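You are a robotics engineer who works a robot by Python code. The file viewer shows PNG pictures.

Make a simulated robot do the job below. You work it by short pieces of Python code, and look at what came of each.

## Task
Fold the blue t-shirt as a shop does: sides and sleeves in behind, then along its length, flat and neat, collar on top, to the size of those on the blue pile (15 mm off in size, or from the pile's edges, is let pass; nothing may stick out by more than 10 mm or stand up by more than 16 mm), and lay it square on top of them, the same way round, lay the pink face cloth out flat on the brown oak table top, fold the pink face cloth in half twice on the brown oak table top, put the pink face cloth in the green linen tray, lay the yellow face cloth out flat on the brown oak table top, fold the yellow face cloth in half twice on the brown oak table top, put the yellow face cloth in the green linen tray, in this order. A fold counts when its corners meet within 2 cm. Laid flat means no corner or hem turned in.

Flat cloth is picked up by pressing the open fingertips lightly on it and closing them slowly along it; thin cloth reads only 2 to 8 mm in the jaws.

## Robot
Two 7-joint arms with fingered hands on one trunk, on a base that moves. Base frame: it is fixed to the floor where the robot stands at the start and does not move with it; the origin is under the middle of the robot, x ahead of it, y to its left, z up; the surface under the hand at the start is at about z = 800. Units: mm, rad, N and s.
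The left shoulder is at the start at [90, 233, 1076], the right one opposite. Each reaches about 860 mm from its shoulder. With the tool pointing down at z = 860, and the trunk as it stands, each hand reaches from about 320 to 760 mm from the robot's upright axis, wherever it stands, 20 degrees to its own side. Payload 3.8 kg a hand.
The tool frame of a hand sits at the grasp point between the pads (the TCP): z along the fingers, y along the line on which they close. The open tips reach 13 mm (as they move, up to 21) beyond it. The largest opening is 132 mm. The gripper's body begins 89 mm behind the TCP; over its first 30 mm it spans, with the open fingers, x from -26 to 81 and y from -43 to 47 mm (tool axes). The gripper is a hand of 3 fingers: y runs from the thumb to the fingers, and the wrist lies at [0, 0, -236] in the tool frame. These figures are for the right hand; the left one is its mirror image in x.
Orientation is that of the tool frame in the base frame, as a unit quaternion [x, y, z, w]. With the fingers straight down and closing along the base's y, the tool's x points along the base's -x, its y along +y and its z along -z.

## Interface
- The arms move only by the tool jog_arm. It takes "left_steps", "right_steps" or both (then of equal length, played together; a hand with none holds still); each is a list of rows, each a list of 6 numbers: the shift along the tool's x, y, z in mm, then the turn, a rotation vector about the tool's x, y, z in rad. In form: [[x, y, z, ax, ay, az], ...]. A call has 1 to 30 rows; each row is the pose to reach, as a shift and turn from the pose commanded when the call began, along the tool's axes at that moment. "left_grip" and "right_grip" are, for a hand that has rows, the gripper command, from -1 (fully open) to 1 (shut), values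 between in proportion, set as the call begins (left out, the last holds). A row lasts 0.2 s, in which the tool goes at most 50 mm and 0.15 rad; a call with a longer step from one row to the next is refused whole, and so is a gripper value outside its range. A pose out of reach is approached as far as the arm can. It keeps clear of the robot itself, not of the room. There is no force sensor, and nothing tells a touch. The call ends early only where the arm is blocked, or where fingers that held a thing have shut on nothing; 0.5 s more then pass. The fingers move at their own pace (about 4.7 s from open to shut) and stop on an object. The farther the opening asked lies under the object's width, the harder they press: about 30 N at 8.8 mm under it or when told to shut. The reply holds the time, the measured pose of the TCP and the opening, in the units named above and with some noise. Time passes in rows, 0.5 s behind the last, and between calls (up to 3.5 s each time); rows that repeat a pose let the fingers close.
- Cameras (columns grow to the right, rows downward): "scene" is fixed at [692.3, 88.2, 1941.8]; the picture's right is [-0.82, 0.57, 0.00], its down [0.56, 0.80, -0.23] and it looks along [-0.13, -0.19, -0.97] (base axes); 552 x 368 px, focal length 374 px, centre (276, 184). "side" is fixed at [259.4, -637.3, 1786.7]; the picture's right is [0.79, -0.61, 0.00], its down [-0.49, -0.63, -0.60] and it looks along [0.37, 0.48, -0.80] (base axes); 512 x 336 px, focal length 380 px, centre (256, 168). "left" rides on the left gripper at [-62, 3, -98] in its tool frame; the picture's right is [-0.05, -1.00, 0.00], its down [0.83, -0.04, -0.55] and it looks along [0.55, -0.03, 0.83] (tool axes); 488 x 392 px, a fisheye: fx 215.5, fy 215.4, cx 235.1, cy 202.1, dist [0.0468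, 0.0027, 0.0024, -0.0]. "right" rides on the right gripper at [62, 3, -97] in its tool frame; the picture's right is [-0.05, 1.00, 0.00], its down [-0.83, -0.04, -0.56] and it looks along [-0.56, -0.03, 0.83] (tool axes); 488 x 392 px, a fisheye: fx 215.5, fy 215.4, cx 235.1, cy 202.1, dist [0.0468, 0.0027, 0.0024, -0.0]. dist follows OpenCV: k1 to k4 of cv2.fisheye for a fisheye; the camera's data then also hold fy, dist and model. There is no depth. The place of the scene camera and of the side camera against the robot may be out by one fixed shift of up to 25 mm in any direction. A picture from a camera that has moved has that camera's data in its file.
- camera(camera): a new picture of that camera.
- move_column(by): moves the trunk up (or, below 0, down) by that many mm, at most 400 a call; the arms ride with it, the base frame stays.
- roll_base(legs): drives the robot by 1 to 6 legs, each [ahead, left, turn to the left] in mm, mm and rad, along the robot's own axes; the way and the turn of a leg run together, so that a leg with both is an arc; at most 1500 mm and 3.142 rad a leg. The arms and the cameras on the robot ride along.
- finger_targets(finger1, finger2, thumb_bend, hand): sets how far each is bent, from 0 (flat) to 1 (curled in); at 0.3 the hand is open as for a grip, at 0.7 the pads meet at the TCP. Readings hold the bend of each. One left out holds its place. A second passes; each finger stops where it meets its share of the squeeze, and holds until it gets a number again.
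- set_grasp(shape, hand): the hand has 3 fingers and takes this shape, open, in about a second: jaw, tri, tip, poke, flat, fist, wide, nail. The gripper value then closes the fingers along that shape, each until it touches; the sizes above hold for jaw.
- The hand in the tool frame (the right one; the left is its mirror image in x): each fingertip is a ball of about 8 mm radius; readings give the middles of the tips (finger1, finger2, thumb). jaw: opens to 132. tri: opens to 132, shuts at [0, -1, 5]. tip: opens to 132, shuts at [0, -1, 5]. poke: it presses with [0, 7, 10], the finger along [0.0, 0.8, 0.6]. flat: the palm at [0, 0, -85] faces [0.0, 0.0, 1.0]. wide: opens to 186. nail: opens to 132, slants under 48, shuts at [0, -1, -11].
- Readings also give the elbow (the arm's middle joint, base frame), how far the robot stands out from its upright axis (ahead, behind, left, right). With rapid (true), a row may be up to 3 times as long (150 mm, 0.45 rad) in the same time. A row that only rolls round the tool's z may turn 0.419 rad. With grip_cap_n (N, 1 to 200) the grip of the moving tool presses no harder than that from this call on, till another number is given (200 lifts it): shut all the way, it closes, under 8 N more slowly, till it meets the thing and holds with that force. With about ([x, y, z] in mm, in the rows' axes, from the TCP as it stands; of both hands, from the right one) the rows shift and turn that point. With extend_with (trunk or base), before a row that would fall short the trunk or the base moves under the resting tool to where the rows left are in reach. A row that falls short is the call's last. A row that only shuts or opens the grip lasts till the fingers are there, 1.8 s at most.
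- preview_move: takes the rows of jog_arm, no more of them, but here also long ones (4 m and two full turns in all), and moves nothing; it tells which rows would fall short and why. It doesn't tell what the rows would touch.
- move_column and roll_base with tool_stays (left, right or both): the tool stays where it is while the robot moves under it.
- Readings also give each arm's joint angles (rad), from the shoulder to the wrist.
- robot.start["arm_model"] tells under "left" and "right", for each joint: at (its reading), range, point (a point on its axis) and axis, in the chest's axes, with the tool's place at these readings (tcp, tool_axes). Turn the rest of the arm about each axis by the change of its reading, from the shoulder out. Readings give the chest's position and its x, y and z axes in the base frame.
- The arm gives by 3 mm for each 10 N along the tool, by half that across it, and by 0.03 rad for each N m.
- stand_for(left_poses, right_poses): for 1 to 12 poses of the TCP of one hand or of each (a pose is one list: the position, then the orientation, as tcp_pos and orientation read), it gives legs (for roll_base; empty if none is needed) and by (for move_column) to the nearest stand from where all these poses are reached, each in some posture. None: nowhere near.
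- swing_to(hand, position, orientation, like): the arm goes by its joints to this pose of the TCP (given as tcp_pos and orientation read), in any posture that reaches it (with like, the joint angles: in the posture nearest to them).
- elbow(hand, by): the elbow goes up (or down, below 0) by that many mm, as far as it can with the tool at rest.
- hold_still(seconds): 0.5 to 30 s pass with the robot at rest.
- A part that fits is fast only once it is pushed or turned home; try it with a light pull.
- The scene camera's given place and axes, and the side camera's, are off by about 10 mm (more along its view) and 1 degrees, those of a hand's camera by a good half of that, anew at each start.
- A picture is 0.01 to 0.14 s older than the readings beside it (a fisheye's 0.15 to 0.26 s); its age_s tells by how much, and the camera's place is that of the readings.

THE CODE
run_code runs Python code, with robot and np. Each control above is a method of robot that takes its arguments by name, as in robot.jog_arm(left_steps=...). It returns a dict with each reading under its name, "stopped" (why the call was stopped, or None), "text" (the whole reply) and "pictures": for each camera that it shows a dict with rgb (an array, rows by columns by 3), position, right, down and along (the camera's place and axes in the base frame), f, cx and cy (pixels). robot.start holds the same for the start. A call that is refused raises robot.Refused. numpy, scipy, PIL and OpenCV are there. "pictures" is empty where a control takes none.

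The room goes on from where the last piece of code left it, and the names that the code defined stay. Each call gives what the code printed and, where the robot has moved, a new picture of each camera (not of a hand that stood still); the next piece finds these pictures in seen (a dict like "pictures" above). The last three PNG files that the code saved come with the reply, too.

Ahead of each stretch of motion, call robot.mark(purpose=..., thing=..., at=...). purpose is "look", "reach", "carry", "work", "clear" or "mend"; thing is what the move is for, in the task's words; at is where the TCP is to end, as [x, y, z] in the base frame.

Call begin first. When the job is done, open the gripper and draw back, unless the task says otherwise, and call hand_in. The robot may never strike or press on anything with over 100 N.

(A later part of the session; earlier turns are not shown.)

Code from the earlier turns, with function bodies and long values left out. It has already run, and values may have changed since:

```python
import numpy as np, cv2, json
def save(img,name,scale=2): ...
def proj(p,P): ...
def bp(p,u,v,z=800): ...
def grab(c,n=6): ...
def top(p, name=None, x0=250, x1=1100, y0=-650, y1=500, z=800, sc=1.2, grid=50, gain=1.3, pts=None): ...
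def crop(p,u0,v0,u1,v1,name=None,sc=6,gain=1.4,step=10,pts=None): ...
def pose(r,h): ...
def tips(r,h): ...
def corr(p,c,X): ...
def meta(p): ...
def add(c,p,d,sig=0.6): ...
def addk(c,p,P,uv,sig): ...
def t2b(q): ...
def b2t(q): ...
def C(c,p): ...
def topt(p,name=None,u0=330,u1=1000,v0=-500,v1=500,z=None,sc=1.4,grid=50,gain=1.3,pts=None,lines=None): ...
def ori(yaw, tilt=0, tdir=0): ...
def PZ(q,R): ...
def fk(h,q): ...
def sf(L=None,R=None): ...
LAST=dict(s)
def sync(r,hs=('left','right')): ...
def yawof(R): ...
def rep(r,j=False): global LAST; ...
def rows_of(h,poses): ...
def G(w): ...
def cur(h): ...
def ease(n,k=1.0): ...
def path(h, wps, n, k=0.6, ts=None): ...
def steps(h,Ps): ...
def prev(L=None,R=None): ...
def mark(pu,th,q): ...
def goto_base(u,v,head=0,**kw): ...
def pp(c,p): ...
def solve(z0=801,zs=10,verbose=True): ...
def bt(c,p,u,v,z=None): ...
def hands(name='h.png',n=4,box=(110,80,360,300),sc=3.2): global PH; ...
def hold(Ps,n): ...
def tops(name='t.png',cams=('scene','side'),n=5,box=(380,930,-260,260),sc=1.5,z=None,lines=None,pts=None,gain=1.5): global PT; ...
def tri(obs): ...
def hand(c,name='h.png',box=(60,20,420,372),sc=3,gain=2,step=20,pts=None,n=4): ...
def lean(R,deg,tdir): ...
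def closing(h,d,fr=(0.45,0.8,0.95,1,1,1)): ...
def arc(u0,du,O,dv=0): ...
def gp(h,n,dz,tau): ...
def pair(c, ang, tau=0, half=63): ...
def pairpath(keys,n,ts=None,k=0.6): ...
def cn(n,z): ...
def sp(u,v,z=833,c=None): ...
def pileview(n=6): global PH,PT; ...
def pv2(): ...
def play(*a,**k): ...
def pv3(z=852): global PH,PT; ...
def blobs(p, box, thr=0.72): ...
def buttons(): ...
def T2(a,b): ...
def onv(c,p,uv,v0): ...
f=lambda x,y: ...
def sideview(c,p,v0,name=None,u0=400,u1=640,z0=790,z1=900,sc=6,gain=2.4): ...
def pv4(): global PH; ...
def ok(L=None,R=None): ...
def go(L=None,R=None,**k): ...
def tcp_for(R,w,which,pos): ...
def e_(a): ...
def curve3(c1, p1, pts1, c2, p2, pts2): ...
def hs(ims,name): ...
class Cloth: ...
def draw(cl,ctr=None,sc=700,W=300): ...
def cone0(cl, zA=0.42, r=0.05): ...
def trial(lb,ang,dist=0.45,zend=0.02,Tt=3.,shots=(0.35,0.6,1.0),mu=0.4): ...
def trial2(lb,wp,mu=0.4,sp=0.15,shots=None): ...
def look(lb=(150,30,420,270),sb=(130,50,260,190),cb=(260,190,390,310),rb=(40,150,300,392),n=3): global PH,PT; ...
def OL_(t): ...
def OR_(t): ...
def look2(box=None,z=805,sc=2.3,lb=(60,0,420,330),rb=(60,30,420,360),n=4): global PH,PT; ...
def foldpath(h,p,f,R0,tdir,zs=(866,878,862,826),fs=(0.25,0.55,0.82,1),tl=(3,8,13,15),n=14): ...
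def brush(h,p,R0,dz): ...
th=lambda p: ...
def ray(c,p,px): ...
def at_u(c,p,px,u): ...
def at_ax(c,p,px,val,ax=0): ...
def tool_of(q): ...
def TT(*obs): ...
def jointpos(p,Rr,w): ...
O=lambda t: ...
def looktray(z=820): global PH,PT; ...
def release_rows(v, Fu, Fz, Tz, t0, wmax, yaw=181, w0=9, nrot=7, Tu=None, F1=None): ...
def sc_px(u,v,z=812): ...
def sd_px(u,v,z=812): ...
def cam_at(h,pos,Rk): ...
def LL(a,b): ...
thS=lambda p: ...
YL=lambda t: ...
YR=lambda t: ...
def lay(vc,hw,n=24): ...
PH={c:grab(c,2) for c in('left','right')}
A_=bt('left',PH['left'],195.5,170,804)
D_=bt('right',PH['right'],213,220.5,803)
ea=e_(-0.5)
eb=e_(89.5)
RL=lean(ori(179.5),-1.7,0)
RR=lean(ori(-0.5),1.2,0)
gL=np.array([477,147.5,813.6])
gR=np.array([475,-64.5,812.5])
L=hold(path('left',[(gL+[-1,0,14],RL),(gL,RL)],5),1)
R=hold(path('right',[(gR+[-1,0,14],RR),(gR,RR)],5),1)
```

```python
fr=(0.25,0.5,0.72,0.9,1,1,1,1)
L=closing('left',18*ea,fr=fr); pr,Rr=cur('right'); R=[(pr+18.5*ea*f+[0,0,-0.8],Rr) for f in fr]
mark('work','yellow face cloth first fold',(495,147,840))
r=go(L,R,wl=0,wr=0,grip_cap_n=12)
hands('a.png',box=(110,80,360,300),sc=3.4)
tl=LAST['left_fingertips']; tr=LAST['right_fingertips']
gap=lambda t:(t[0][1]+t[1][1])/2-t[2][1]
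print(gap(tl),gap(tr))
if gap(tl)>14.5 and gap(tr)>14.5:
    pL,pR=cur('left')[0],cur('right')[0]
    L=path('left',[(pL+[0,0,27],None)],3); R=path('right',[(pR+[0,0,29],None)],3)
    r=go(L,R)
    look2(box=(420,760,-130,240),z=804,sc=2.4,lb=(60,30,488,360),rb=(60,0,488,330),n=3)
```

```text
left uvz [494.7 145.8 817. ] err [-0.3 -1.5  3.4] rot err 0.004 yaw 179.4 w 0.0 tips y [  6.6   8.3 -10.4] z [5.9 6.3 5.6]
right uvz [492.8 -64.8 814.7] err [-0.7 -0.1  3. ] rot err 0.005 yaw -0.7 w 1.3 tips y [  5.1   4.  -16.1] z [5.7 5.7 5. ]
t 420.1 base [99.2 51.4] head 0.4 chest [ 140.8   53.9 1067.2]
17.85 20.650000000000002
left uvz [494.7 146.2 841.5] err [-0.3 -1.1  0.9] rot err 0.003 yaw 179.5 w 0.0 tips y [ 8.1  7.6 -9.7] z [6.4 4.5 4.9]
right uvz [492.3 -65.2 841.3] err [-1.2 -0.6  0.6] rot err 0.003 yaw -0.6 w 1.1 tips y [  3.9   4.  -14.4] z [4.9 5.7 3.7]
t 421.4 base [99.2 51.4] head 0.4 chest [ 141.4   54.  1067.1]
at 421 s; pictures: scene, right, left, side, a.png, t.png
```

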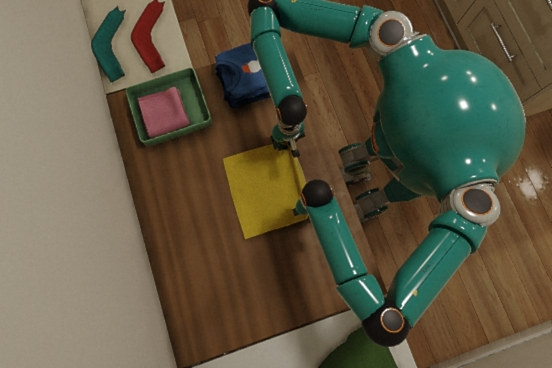

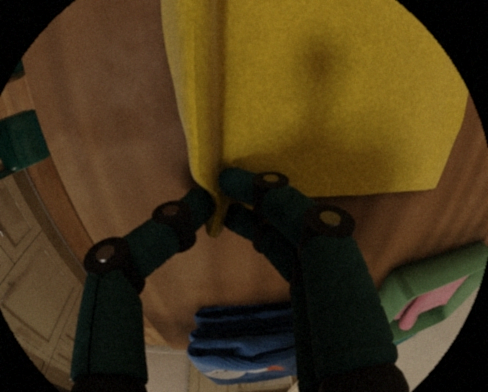

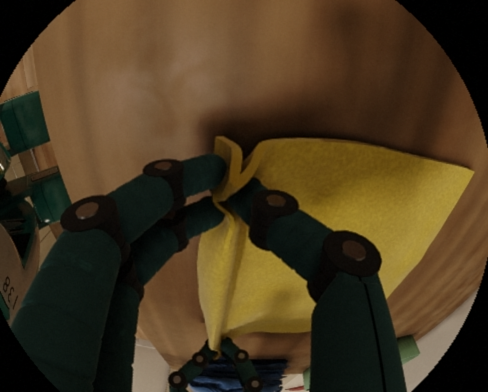

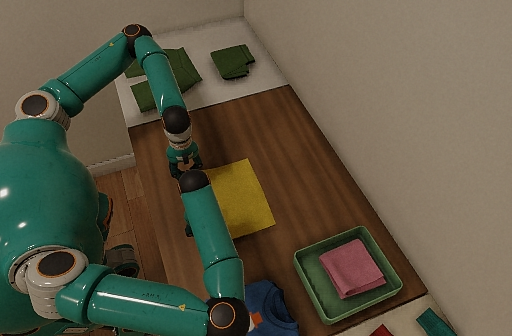

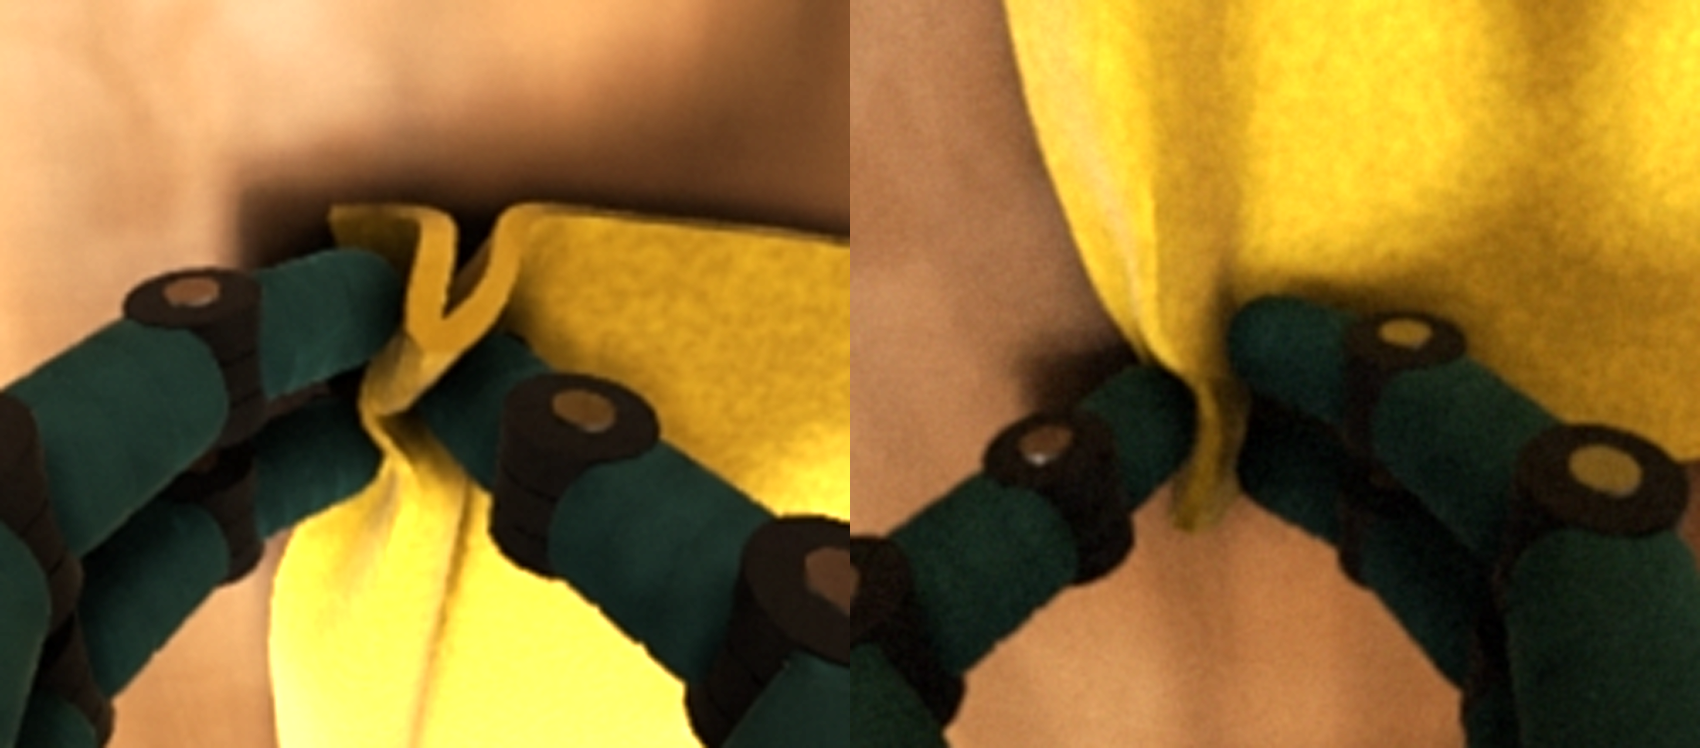

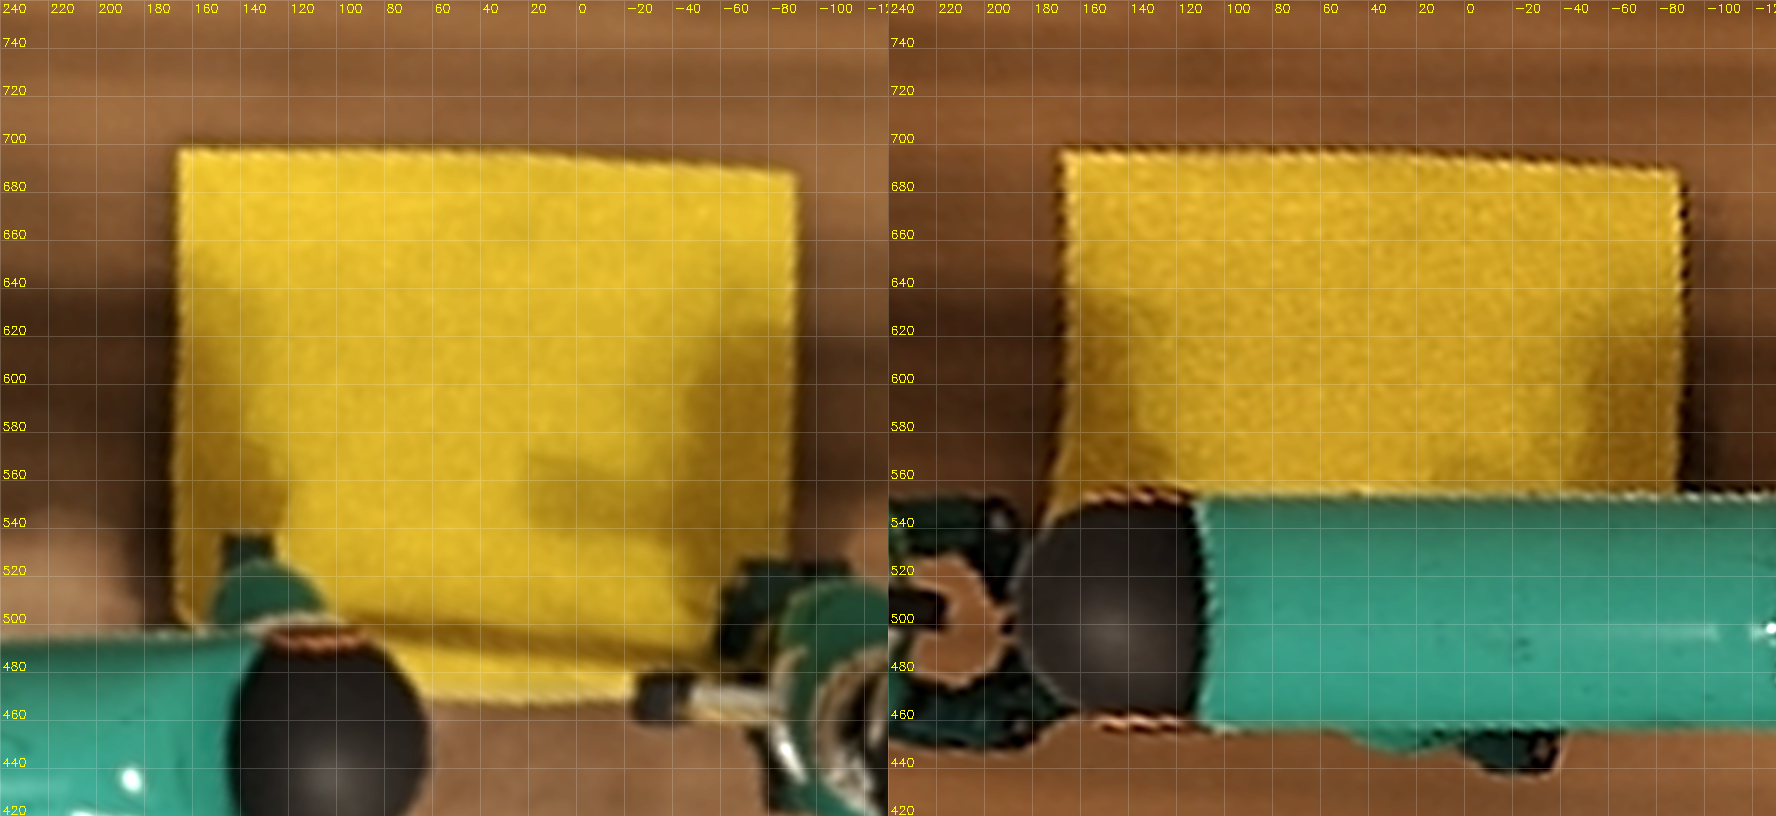

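```python
ea=e_(-1.5); eb=e_(88.5)
pL,pR=cur('left')[0],cur('right')[0]
fL=np.array([637,144.8,0]); fR=np.array([629,-67.6,0])
RL=ori(178.5); RR=ori(-1.5)
mark('work','yellow face cloth first fold',np.r_[fL[:2],826])
L=foldpath('left',pL,fL,RL,178.5); R=foldpath('right',pR,fR,RR,178.5,zs=(865,877,861,825))
r=go(L,R)
look2(box=(500,760,-130,240),z=806,sc=2.5,lb=(40,30,440,360),rb=(40,0,440,330),n=4)
hs([crop(PH['left'],40,60,400,330,None,sc=2.6,gain=1.7,step=20),crop(PH['right'],60,30,420,300,None,sc=2.6,gain=2.1,step=20)],'h.png')
```

```text
left uvz [637.2 143.9 827.4] err [ 0.2 -0.9  1.4] rot err 0.003 yaw 178.5 w 0.0 tips y [ 8.1  7.6 -9.7] z [6.4 6.  4.9]
right uvz [628.2 -68.1 825.8] err [-0.8 -0.5  0.8] rot err 0.003 yaw -1.5 w 0.8 tips y [  3.7   2.8 -14.4] z [4.5 5.1 3.7]
t 424.6 base [99.2 51.4] head 0.4 chest [ 141.3   54.  1066.5]
at 425 s; pictures: scene, right, left, side, t.png, h.png
```

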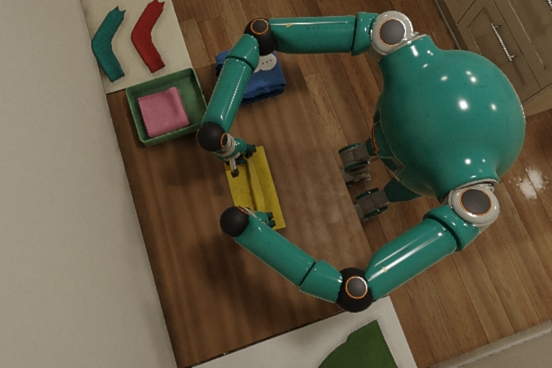

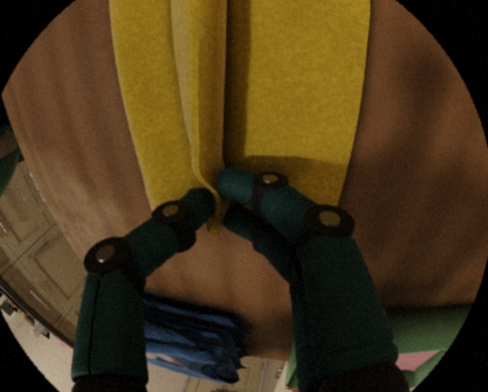

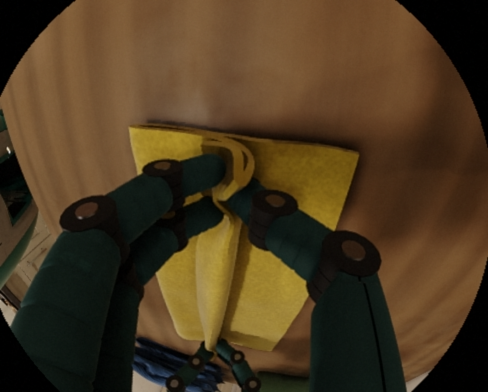

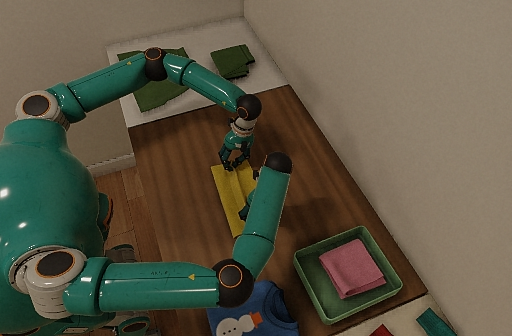

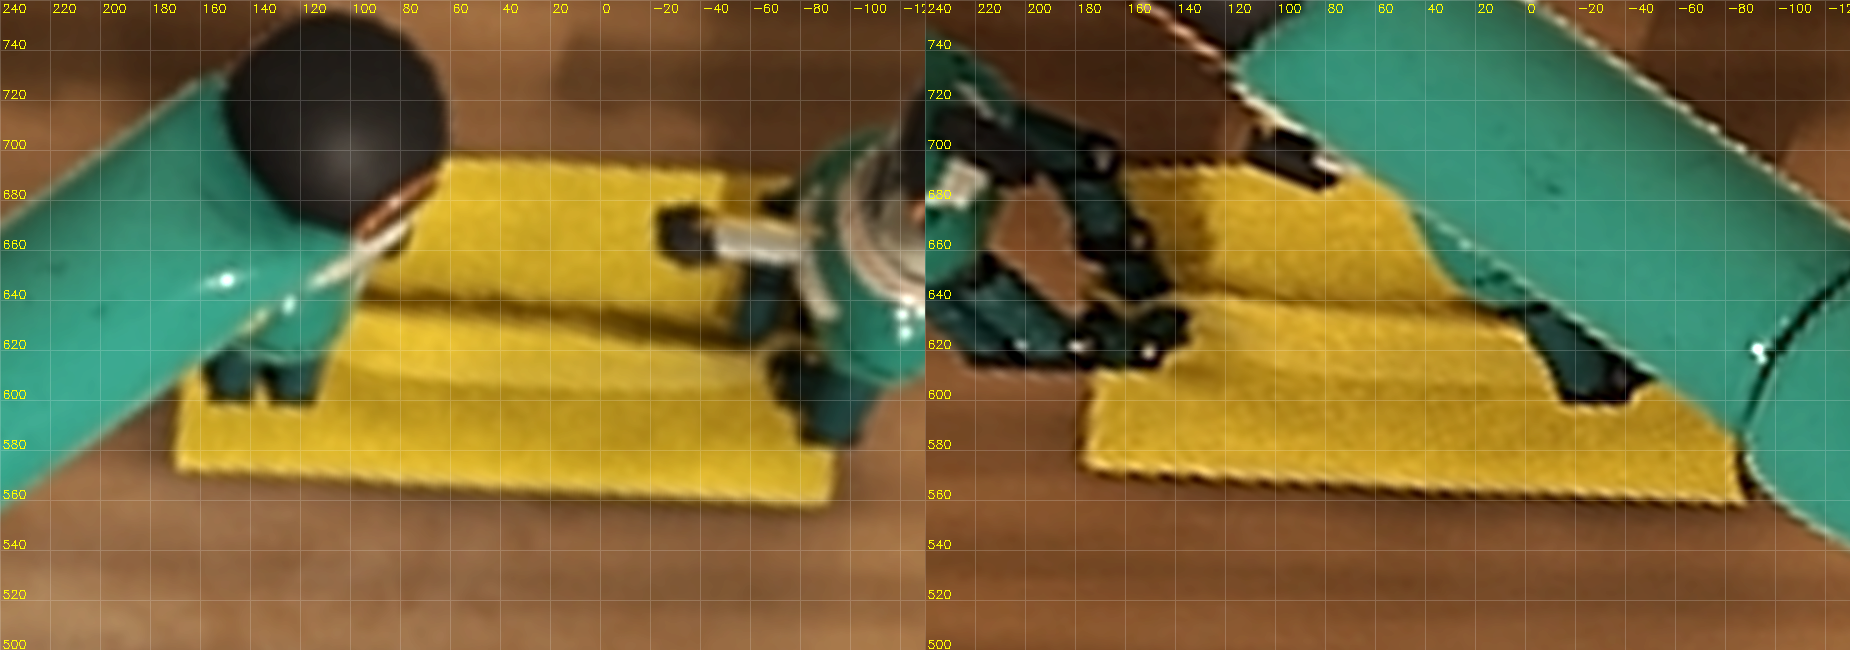

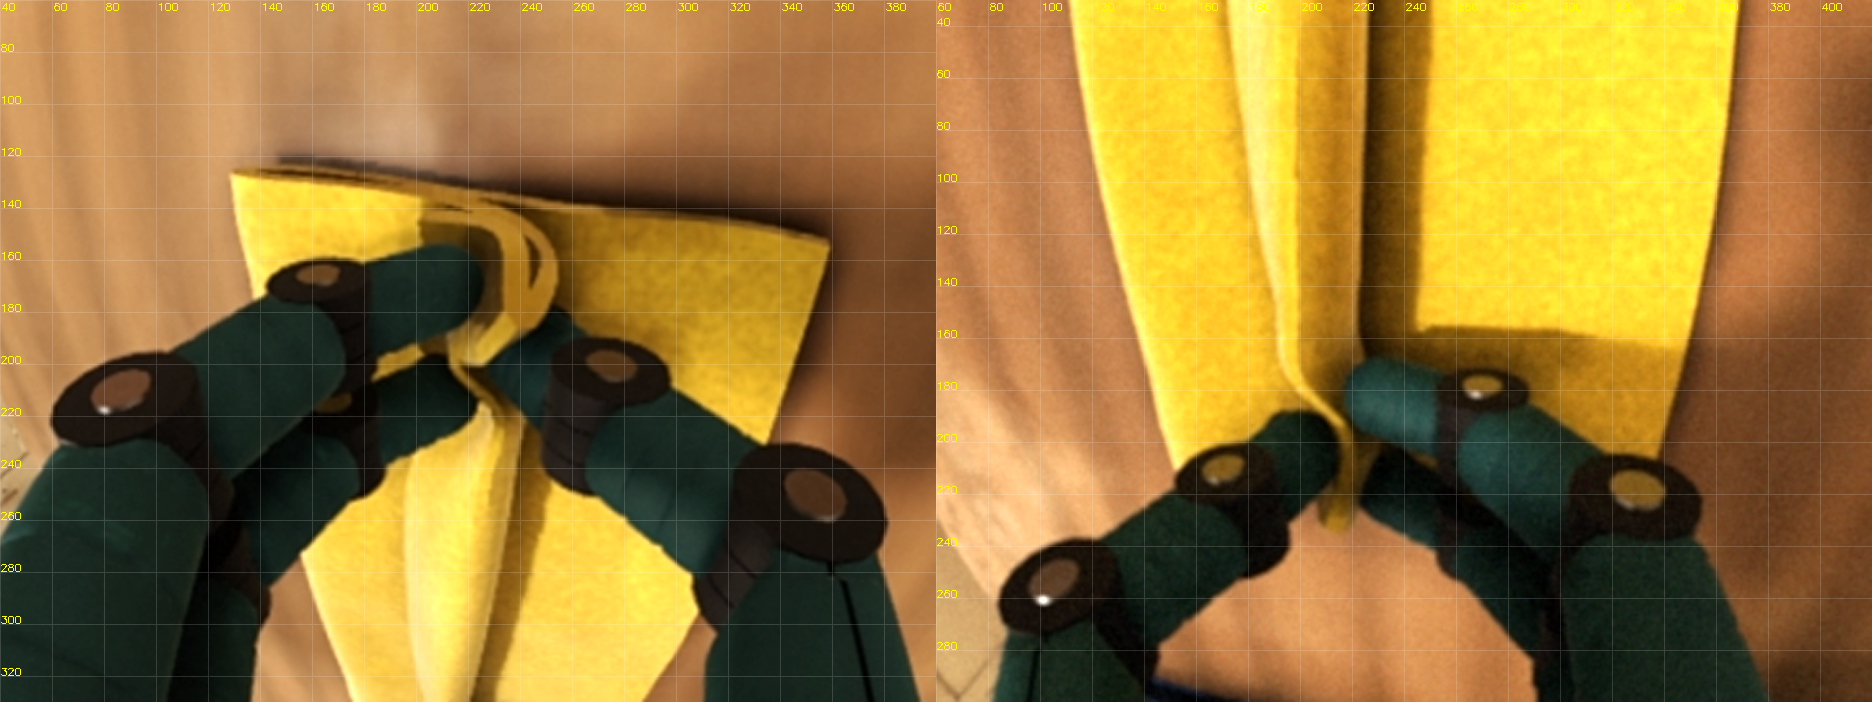

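```python
for px in((129,127),(135,160)): print('L loop',[bt('left',PH['left'],*px,z).round(1) for z in(808,812,816)])
print('B',bt('left',PH['left'],359,153,804).round(1))
for px in((151,207),(140,160),(120,80)): print('R loop',[bt('right',PH['right'],*px,z).round(1) for z in(807,811,815)])
for px in((338,200),(350,150)): print('R far',bt('right',PH['right'],*px,803).round(1))
print('from left: loop right end',bt('left',PH['left'],178,337,812).round(0),'C',bt('left',PH['left'],271,351,804).round(0))
print('hem length left: tab',[bt('left',PH['left'],*px,z).round(0) for px,z in(((202,143),818),((235,150),818),((240,175),830),((254,165),822),((235,138),812))])
```

```text
L loop [array([569.3, 170.7, 808. ]), array([573. , 171.8, 812. ]), array([576.7, 172.9, 816. ])]
L loop [array([569.6, 148.9, 808. ]), array([573.2, 150.9, 812. ]), array([576.9, 152.9, 816. ])]
B [697.7 168.1 804. ]
R loop [array([558.3, -89. , 807. ]), array([562. , -85.9, 811. ]), array([565.8, -82.8, 815. ])]
R loop [array([561.6, -50.4, 807. ]), array([565.3, -48.8, 811. ]), array([568.9, -47.1, 815. ])]
R loop [array([561. ,   2.9, 807. ]), array([564.7,   2.6, 811. ]), array([568.3,   2.2, 815. ])]
R far [687.8 -74.7 803. ]
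R far [689.6 -43.3 803. ]
from left: loop right end [ 556. -124.  812.] C [690. -97. 804.]
hem length left: tab [array([622., 167., 818.]), array([638., 165., 818.]), array([644., 159., 830.]), array([648., 160., 822.]), array([637., 169., 812.])]
at 425 s; pictures: none, as the robot has not moved
```

```python
def unroll(h,R0,which,d,tdir,t0,z1,wmax=40,n1=7,adv=6,dist=46,n2=6,t1=18,w0=4):
    p0,R1=cur(h); t=LAST[h+'_fingertips']
    o=np.mean(t[:2],0) if which=='fingers' else np.array(t[2]); o[0]=0
    F0=p0+b2t(R1.apply(o)); out=[]
    for i in range(n1):
        a=(i+1)/n1; w=min(w0+5.4*(i+1),wmax); Rk=lean(R0,t0+(t1-t0)*a,tdir)
        Fk=F0+d*adv*a**2; Fk[2]=F0[2]+(z1-F0[2])*a
        out.append((tcp_for(Rk,w,which,Fk),Rk))
    for i in range(n2):
        a=(i+1)/n2; Fk=F0+d*(adv+(dist-adv)*a); Fk[2]=z1
        out.append((tcp_for(Rk,wmax,which,Fk),Rk))
    print(h,'F0',F0.round(1),'end',Fk.round(1))
    return out
L=unroll('left',RL,'fingers',ea,-1.5,-15,819.3,dist=44)
R=unroll('right',RR,'thumb',ea,-1.5,-15,818.3,adv=10,dist=50)
print(ok(L,R))
mark('work','unroll the hem of the yellow face cloth',L[-1][0])
r=go(L,R,wl=40,wr=40)
look2(box=(500,760,-130,240),z=806,sc=2.5,n=3)
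hs([crop(PH['left'],20,60,380,360,None,sc=2.6,gain=1.7,step=20),crop(PH['right'],20,20,380,320,None,sc=2.6,gain=2.1,step=20)],'h.png')
```

```text
left F0 [627.8 145.  822. ] end [671.8 143.9 819.3]
right F0 [614.1 -67.2 825.2] end [664.1 -68.5 818.3]
True
left uvz [696.4 142.2 833.6] err [-0.5 -1.   0.9] rot err 0.006 yaw 178.4 w 40.5 tips y [ 27.6  27.8 -29.6] z [5.1 5.2 4.4]
right uvz [689.1 -70.2 831.2] err [-1.4 -1.   0.1] rot err 0.004 yaw -1.6 w 40.3 tips y [ 28.2  27.9 -29.2] z [5.4 4.6 4.3]
t 427.6 base [99.2 51.4] head 0.4 chest [ 141.1   53.9 1068.8]
at 428 s; pictures: scene, right, left, side, t.png, h.png
```

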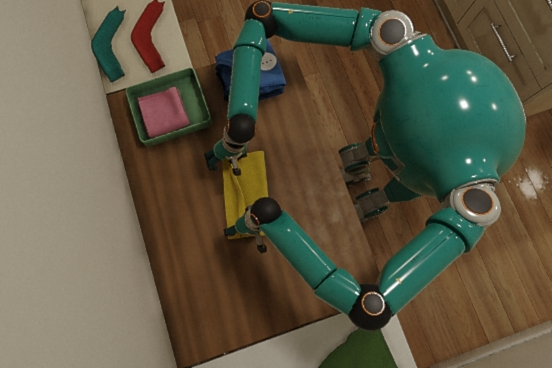

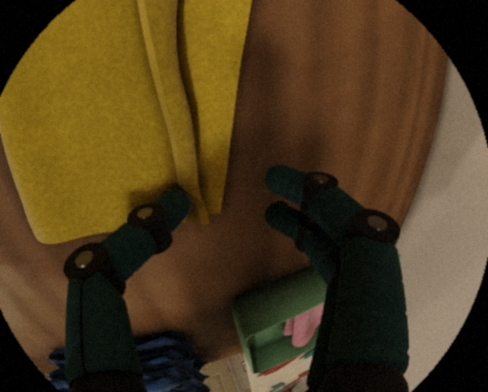

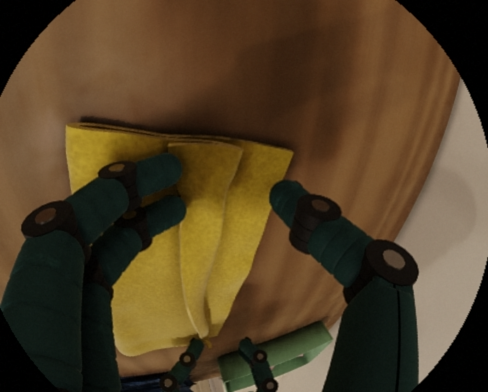

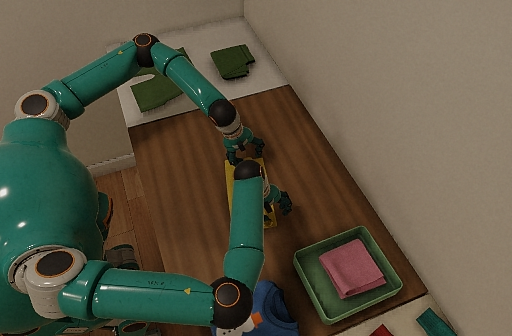

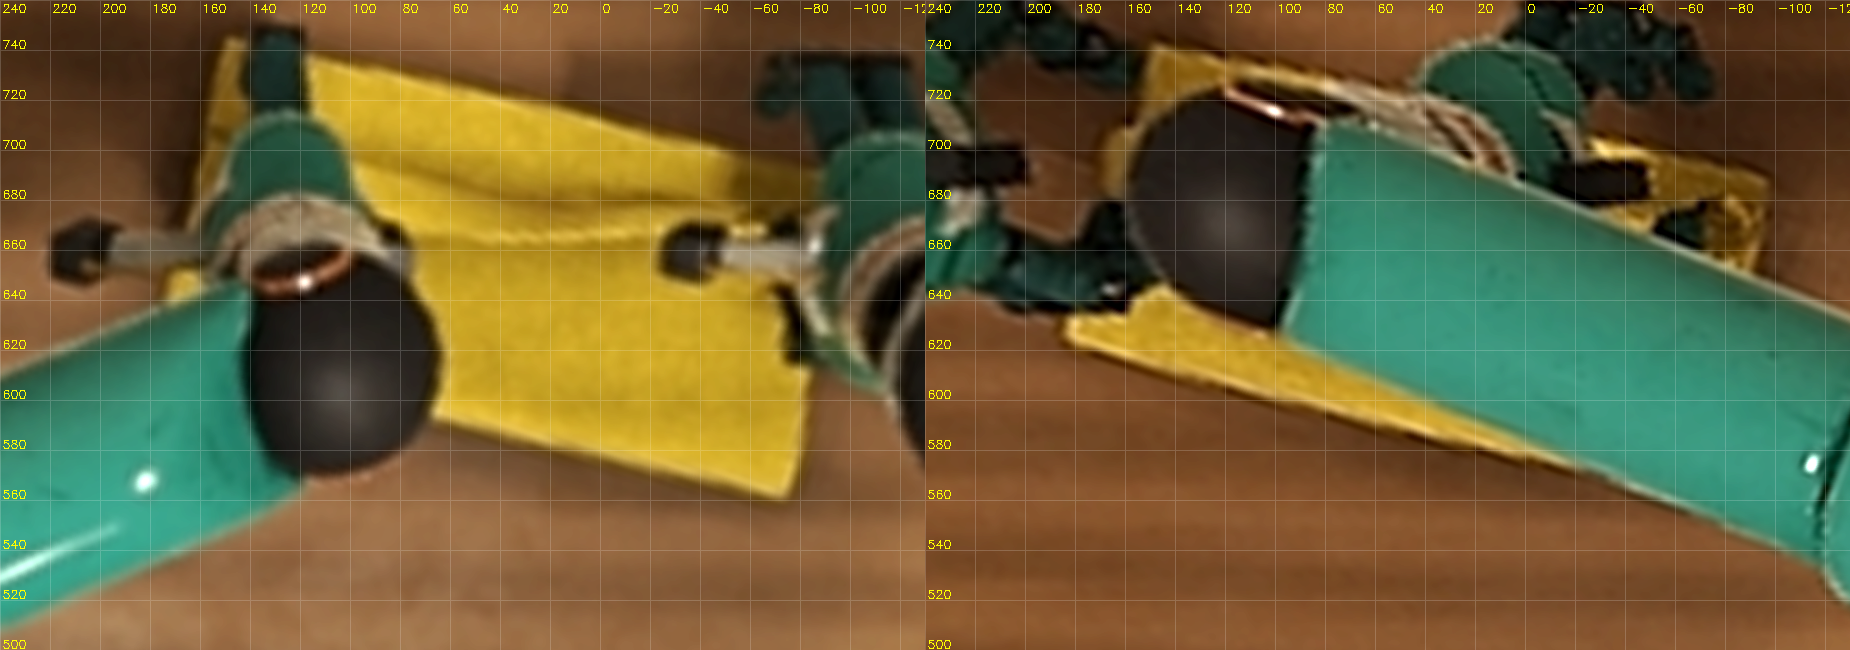

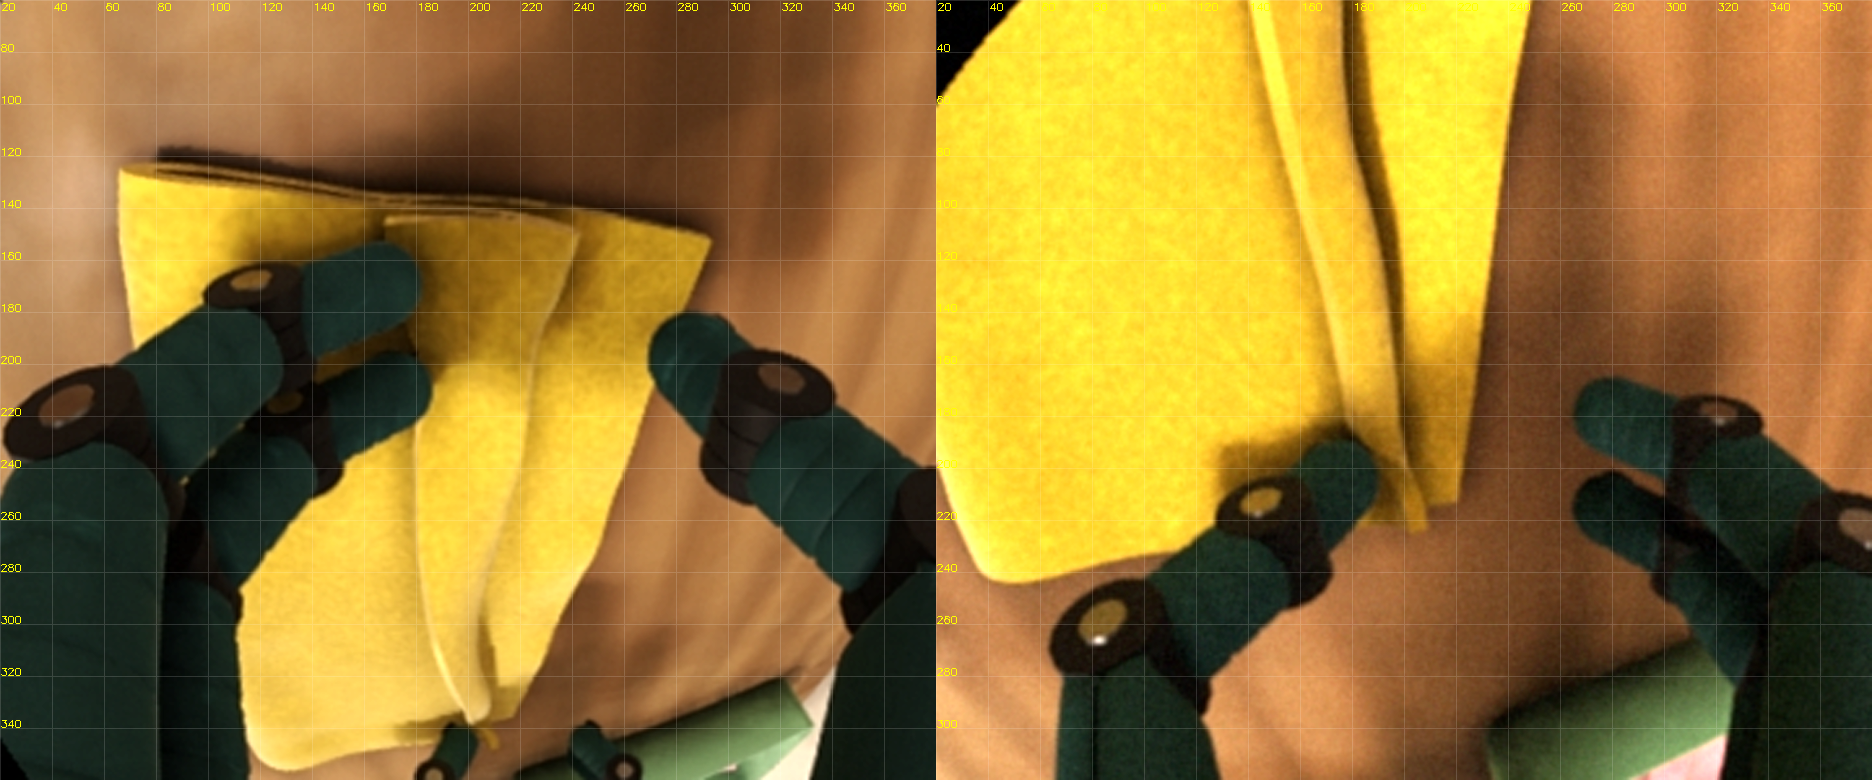

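```python
pl,Rl=cur('left'); pr,Rr=cur('right'); d=e_(-12)
L=path('left',[(pl+d*1+[0,0,3.5],None),(pl+d*25+[0,0,4.2],None),(pl+d*50+[0,0,4.2],None)],9,ts=(0,1.6,5,9),k=0.3)
R=path('right',[(pr+d*30+[0,3,0],None)],7); R=hold(R,2)
print(ok(L,R))
mark('mend','unroll the hem of the yellow face cloth',L[-1][0])
r=go(L,R)
look2(box=(520,800,-130,240),z=806,sc=2.5,n=3)
hs([crop(PH['left'],0,60,360,380,None,sc=2.6,gain=1.7,step=20),crop(PH['right'],0,0,360,300,None,sc=2.6,gain=2.1,step=20)],'h.png')
```

```text
True
left uvz [745.9 131.7 838.2] err [ 0.1 -1.2  1.3] rot err 0.006 yaw 178.4 w 40.5 tips y [ 27.6  27.8 -29.6] z [5.1 5.2 4.4]
right uvz [719.2 -72.9 831.4] err [-0.6 -0.4  0.3] rot err 0.003 yaw -1.6 w 40.3 tips y [ 28.2  27.9 -29.2] z [5.4 4.6 4.3]
t 429.8 base [99.2 51.4] head 0.4 chest [ 141.2   53.8 1068.8]
at 430 s; pictures: scene, right, left, side, t.png, h.png
```

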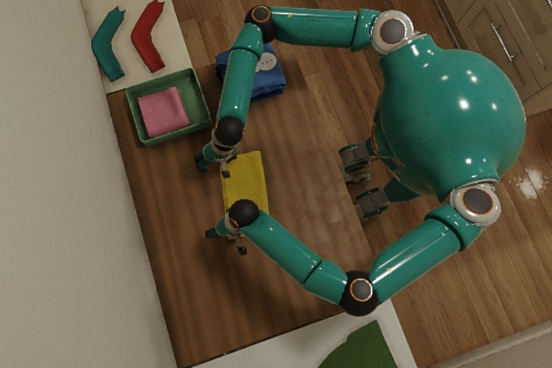

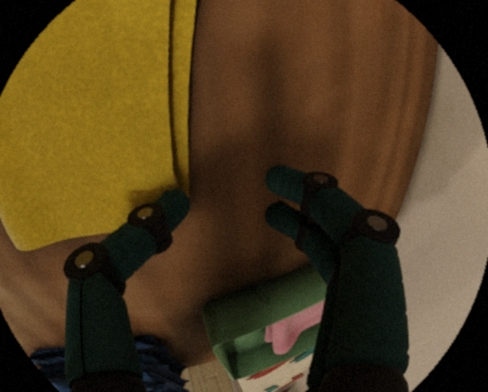

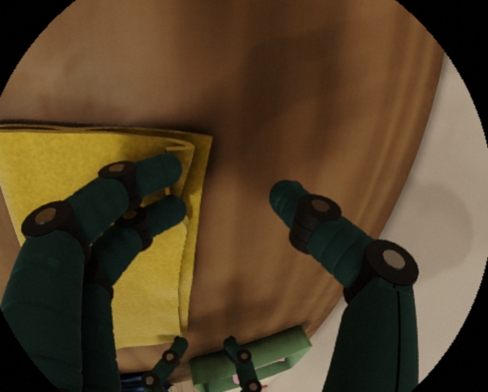

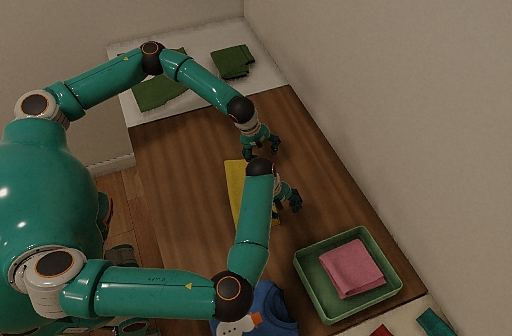

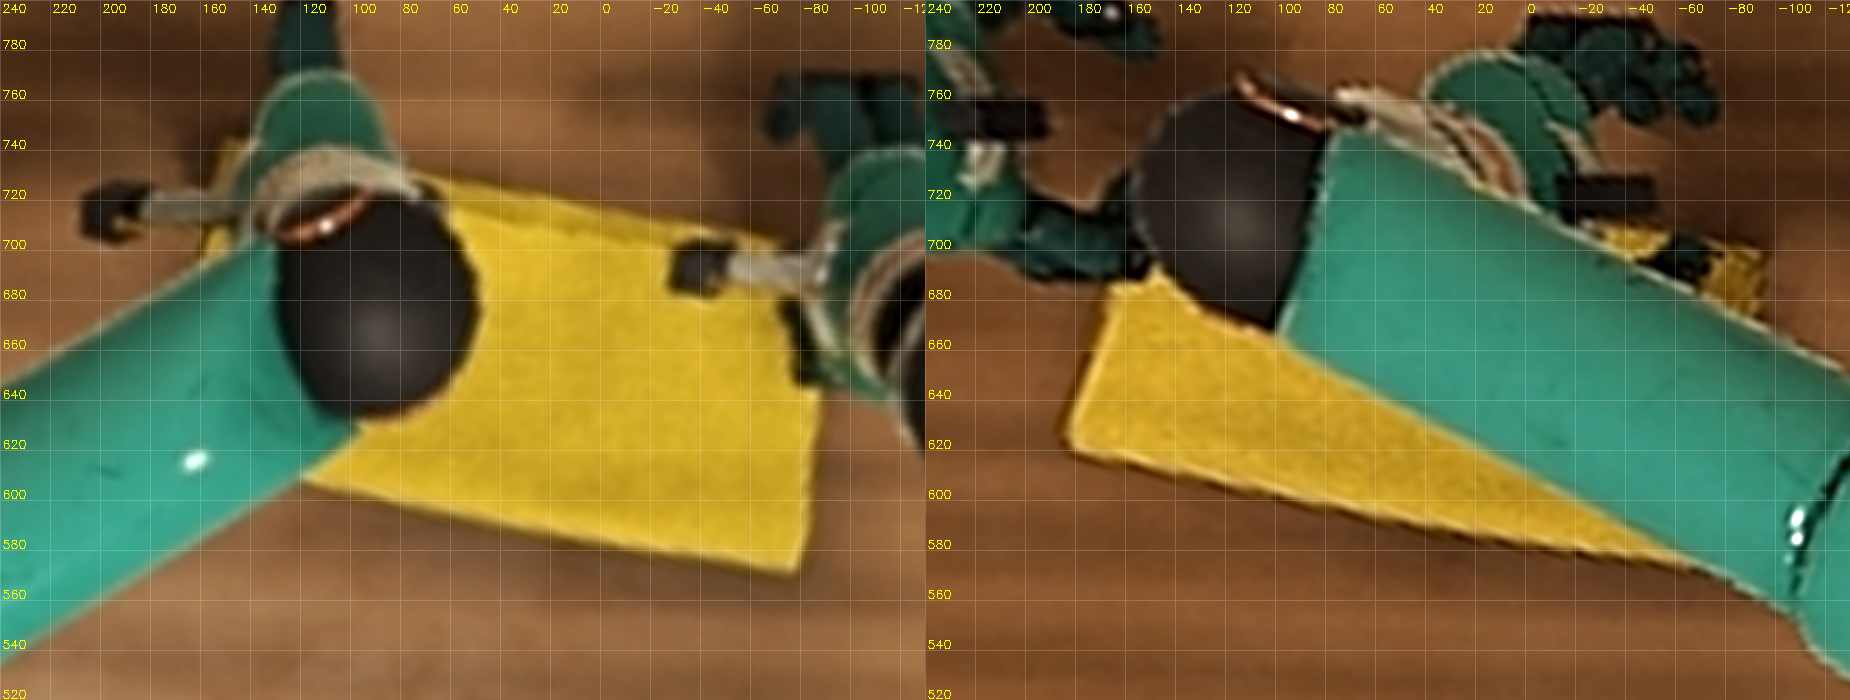

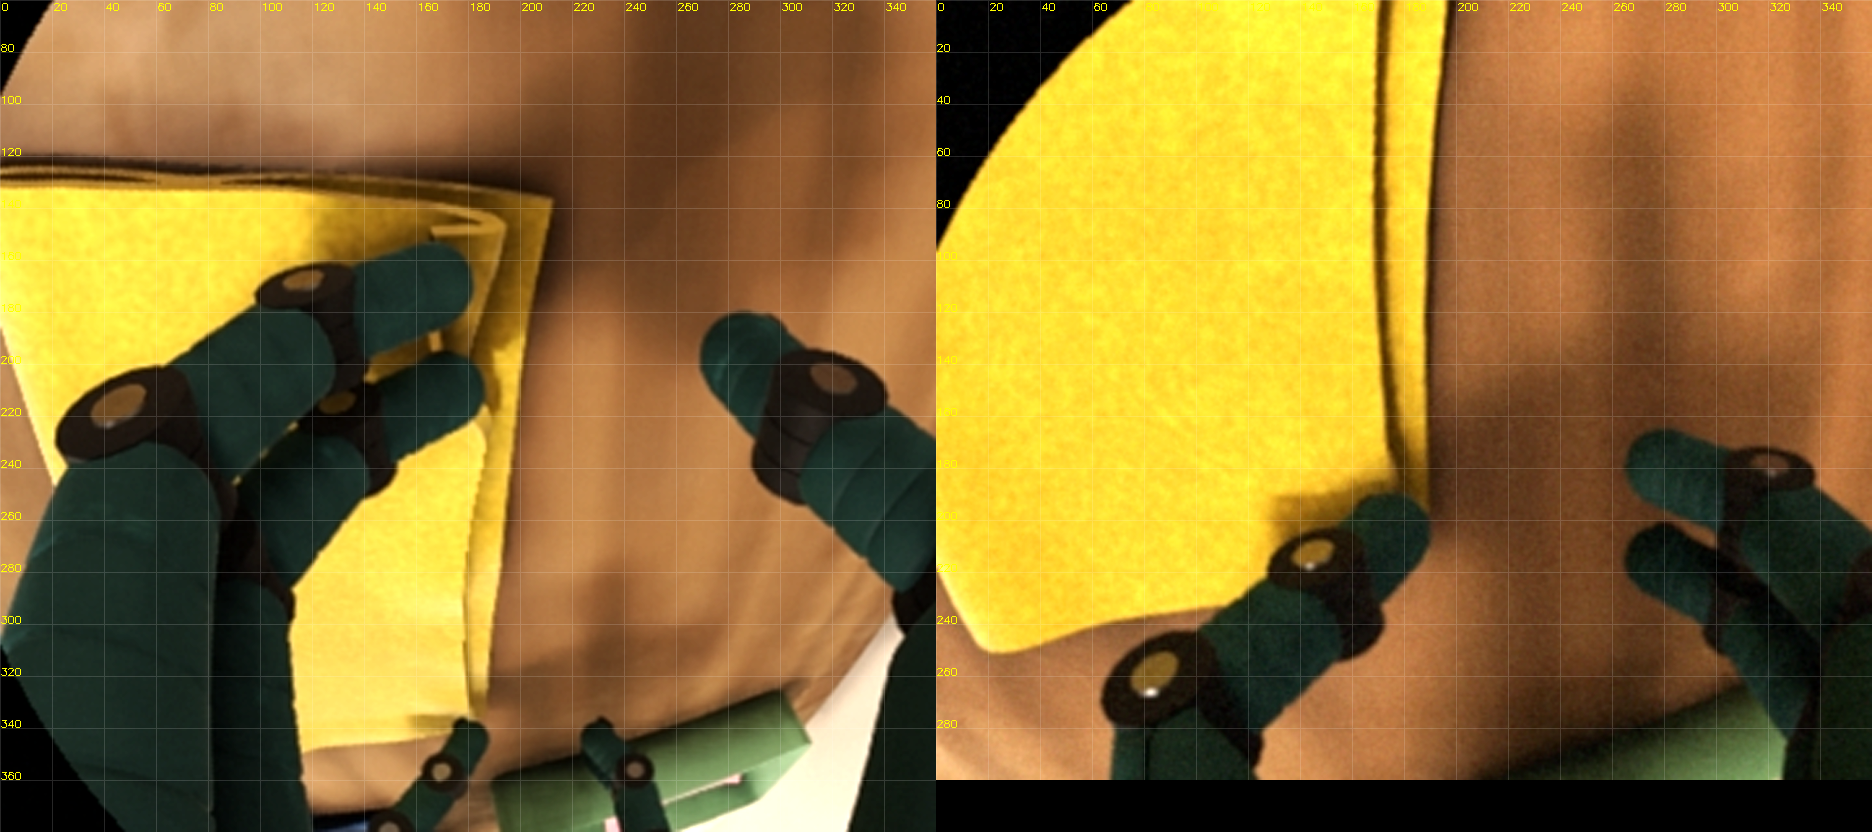

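```python
pl,Rl=cur('left'); pr,Rr=cur('right')
L=path('left',[(pl+d*14+[0,0,-1.5],None),(pl+d*27+[0,0,-2],None),(pl+d*30+[0,0,18],None),((735,150,880),ori(135,12,0)),((700,165,872),ori(95,4,0))],18,ts=(0,2,4,6,12,18),k=0.3)
R=path('right',[(pr+[2,0,25],None),((680,-100,890),ori(45,8,0)),((620,-135,903),ori(100,0,0)),((605,-150,905),ori(125,0,0))],18,ts=(0,2.5,8,14.5,18),k=0.3)
print(ok(L,R))
mark('work','unroll the hem of the yellow face cloth',L[4][0])
r=go(L,R,wl=37)
look2(box=(520,800,-130,240),z=806,sc=2.5,n=4)
hs([crop(PH['left'],60,40,488,380,None,sc=2.4,gain=1.7,step=20),crop(PH['right'],140,100,488,392,None,sc=2.4,gain=2.1,step=20)],'h.png')
```

```text
step left (np.float64(14.174256199322684), 0.16539530518786738)
step right (np.float64(15.821339845435741), 0.19295049524612445)
True
step left (np.float64(14.174256199322684), 0.16539530518786738)
step right (np.float64(15.821339845435741), 0.19295049524612445)
Traceback (most recent call last):
  File "code216", line 6, in <module>
    r=go(L,R,wl=37)
  File "code99", line 13, in go
    if ok(L,R): return play(L,R,**k)
                       ~~~~^^^^^^^^^
  File "code71", line 4, in play
    r=_play(*a,**k)
  File "code9", line 35, in play
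    r=robot.jog_arm(**a); CMD.update(ends)
Refused: row 6 steps farther than a row can; nothing moved
at 430 s; pictures: scene, side
```

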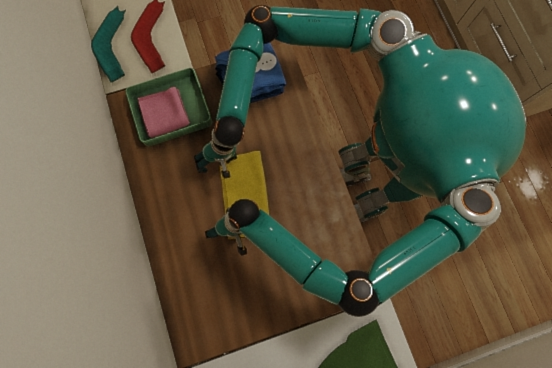

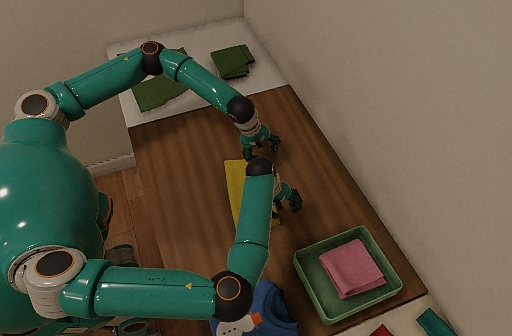

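```python
L=path('left',[(pl+d*14+[0,0,-1.5],None),(pl+d*27+[0,0,-2],None),(pl+d*30+[0,0,18],None),((730,148,880),ori(130,11,0)),((686,150,868),ori(81,2,0))],24,ts=(0,2.2,4.4,6.5,15,24),k=0.25)
R=path('right',[(pr+[2,0,25],None),((680,-100,890),ori(45,8,0)),((620,-135,903),ori(100,0,0)),((605,-150,905),ori(128,0,0))],24,ts=(0,2.5,10.5,19.5,24),k=0.25)
steps('left',L); steps('right',R)
mark('work','unroll the hem of the yellow face cloth',L[5][0])
r=go(L,R,wl=37)
look2(box=(520,800,-130,240),z=806,sc=2.5,n=4)
hs([crop(PH['left'],60,40,488,380,None,sc=2.4,gain=1.7,step=20),crop(PH['right'],140,100,488,392,None,sc=2.4,gain=2.1,step=20)],'h.png')
```

```text
left uvz [686.2 148.7 868.6] err [ 0.2 -1.3  0.6] rot err 0.005 yaw 81.2 w 36.3 tips y [ 26.   27.8 -28.2] z [6.  4.3 3.6]
right uvz [ 603.7 -151.4  905.4] err [-1.3 -1.4  0.4] rot err 0.004 yaw 128.0 w 40.3 tips y [ 28.2  27.9 -29.2] z [5.4 4.6 4.3]
t 435.0 base [99.2 51.4] head 0.4 chest [ 141.4   54.1 1067.3]
at 435 s; pictures: scene, right, left, side, t.png, h.png
```

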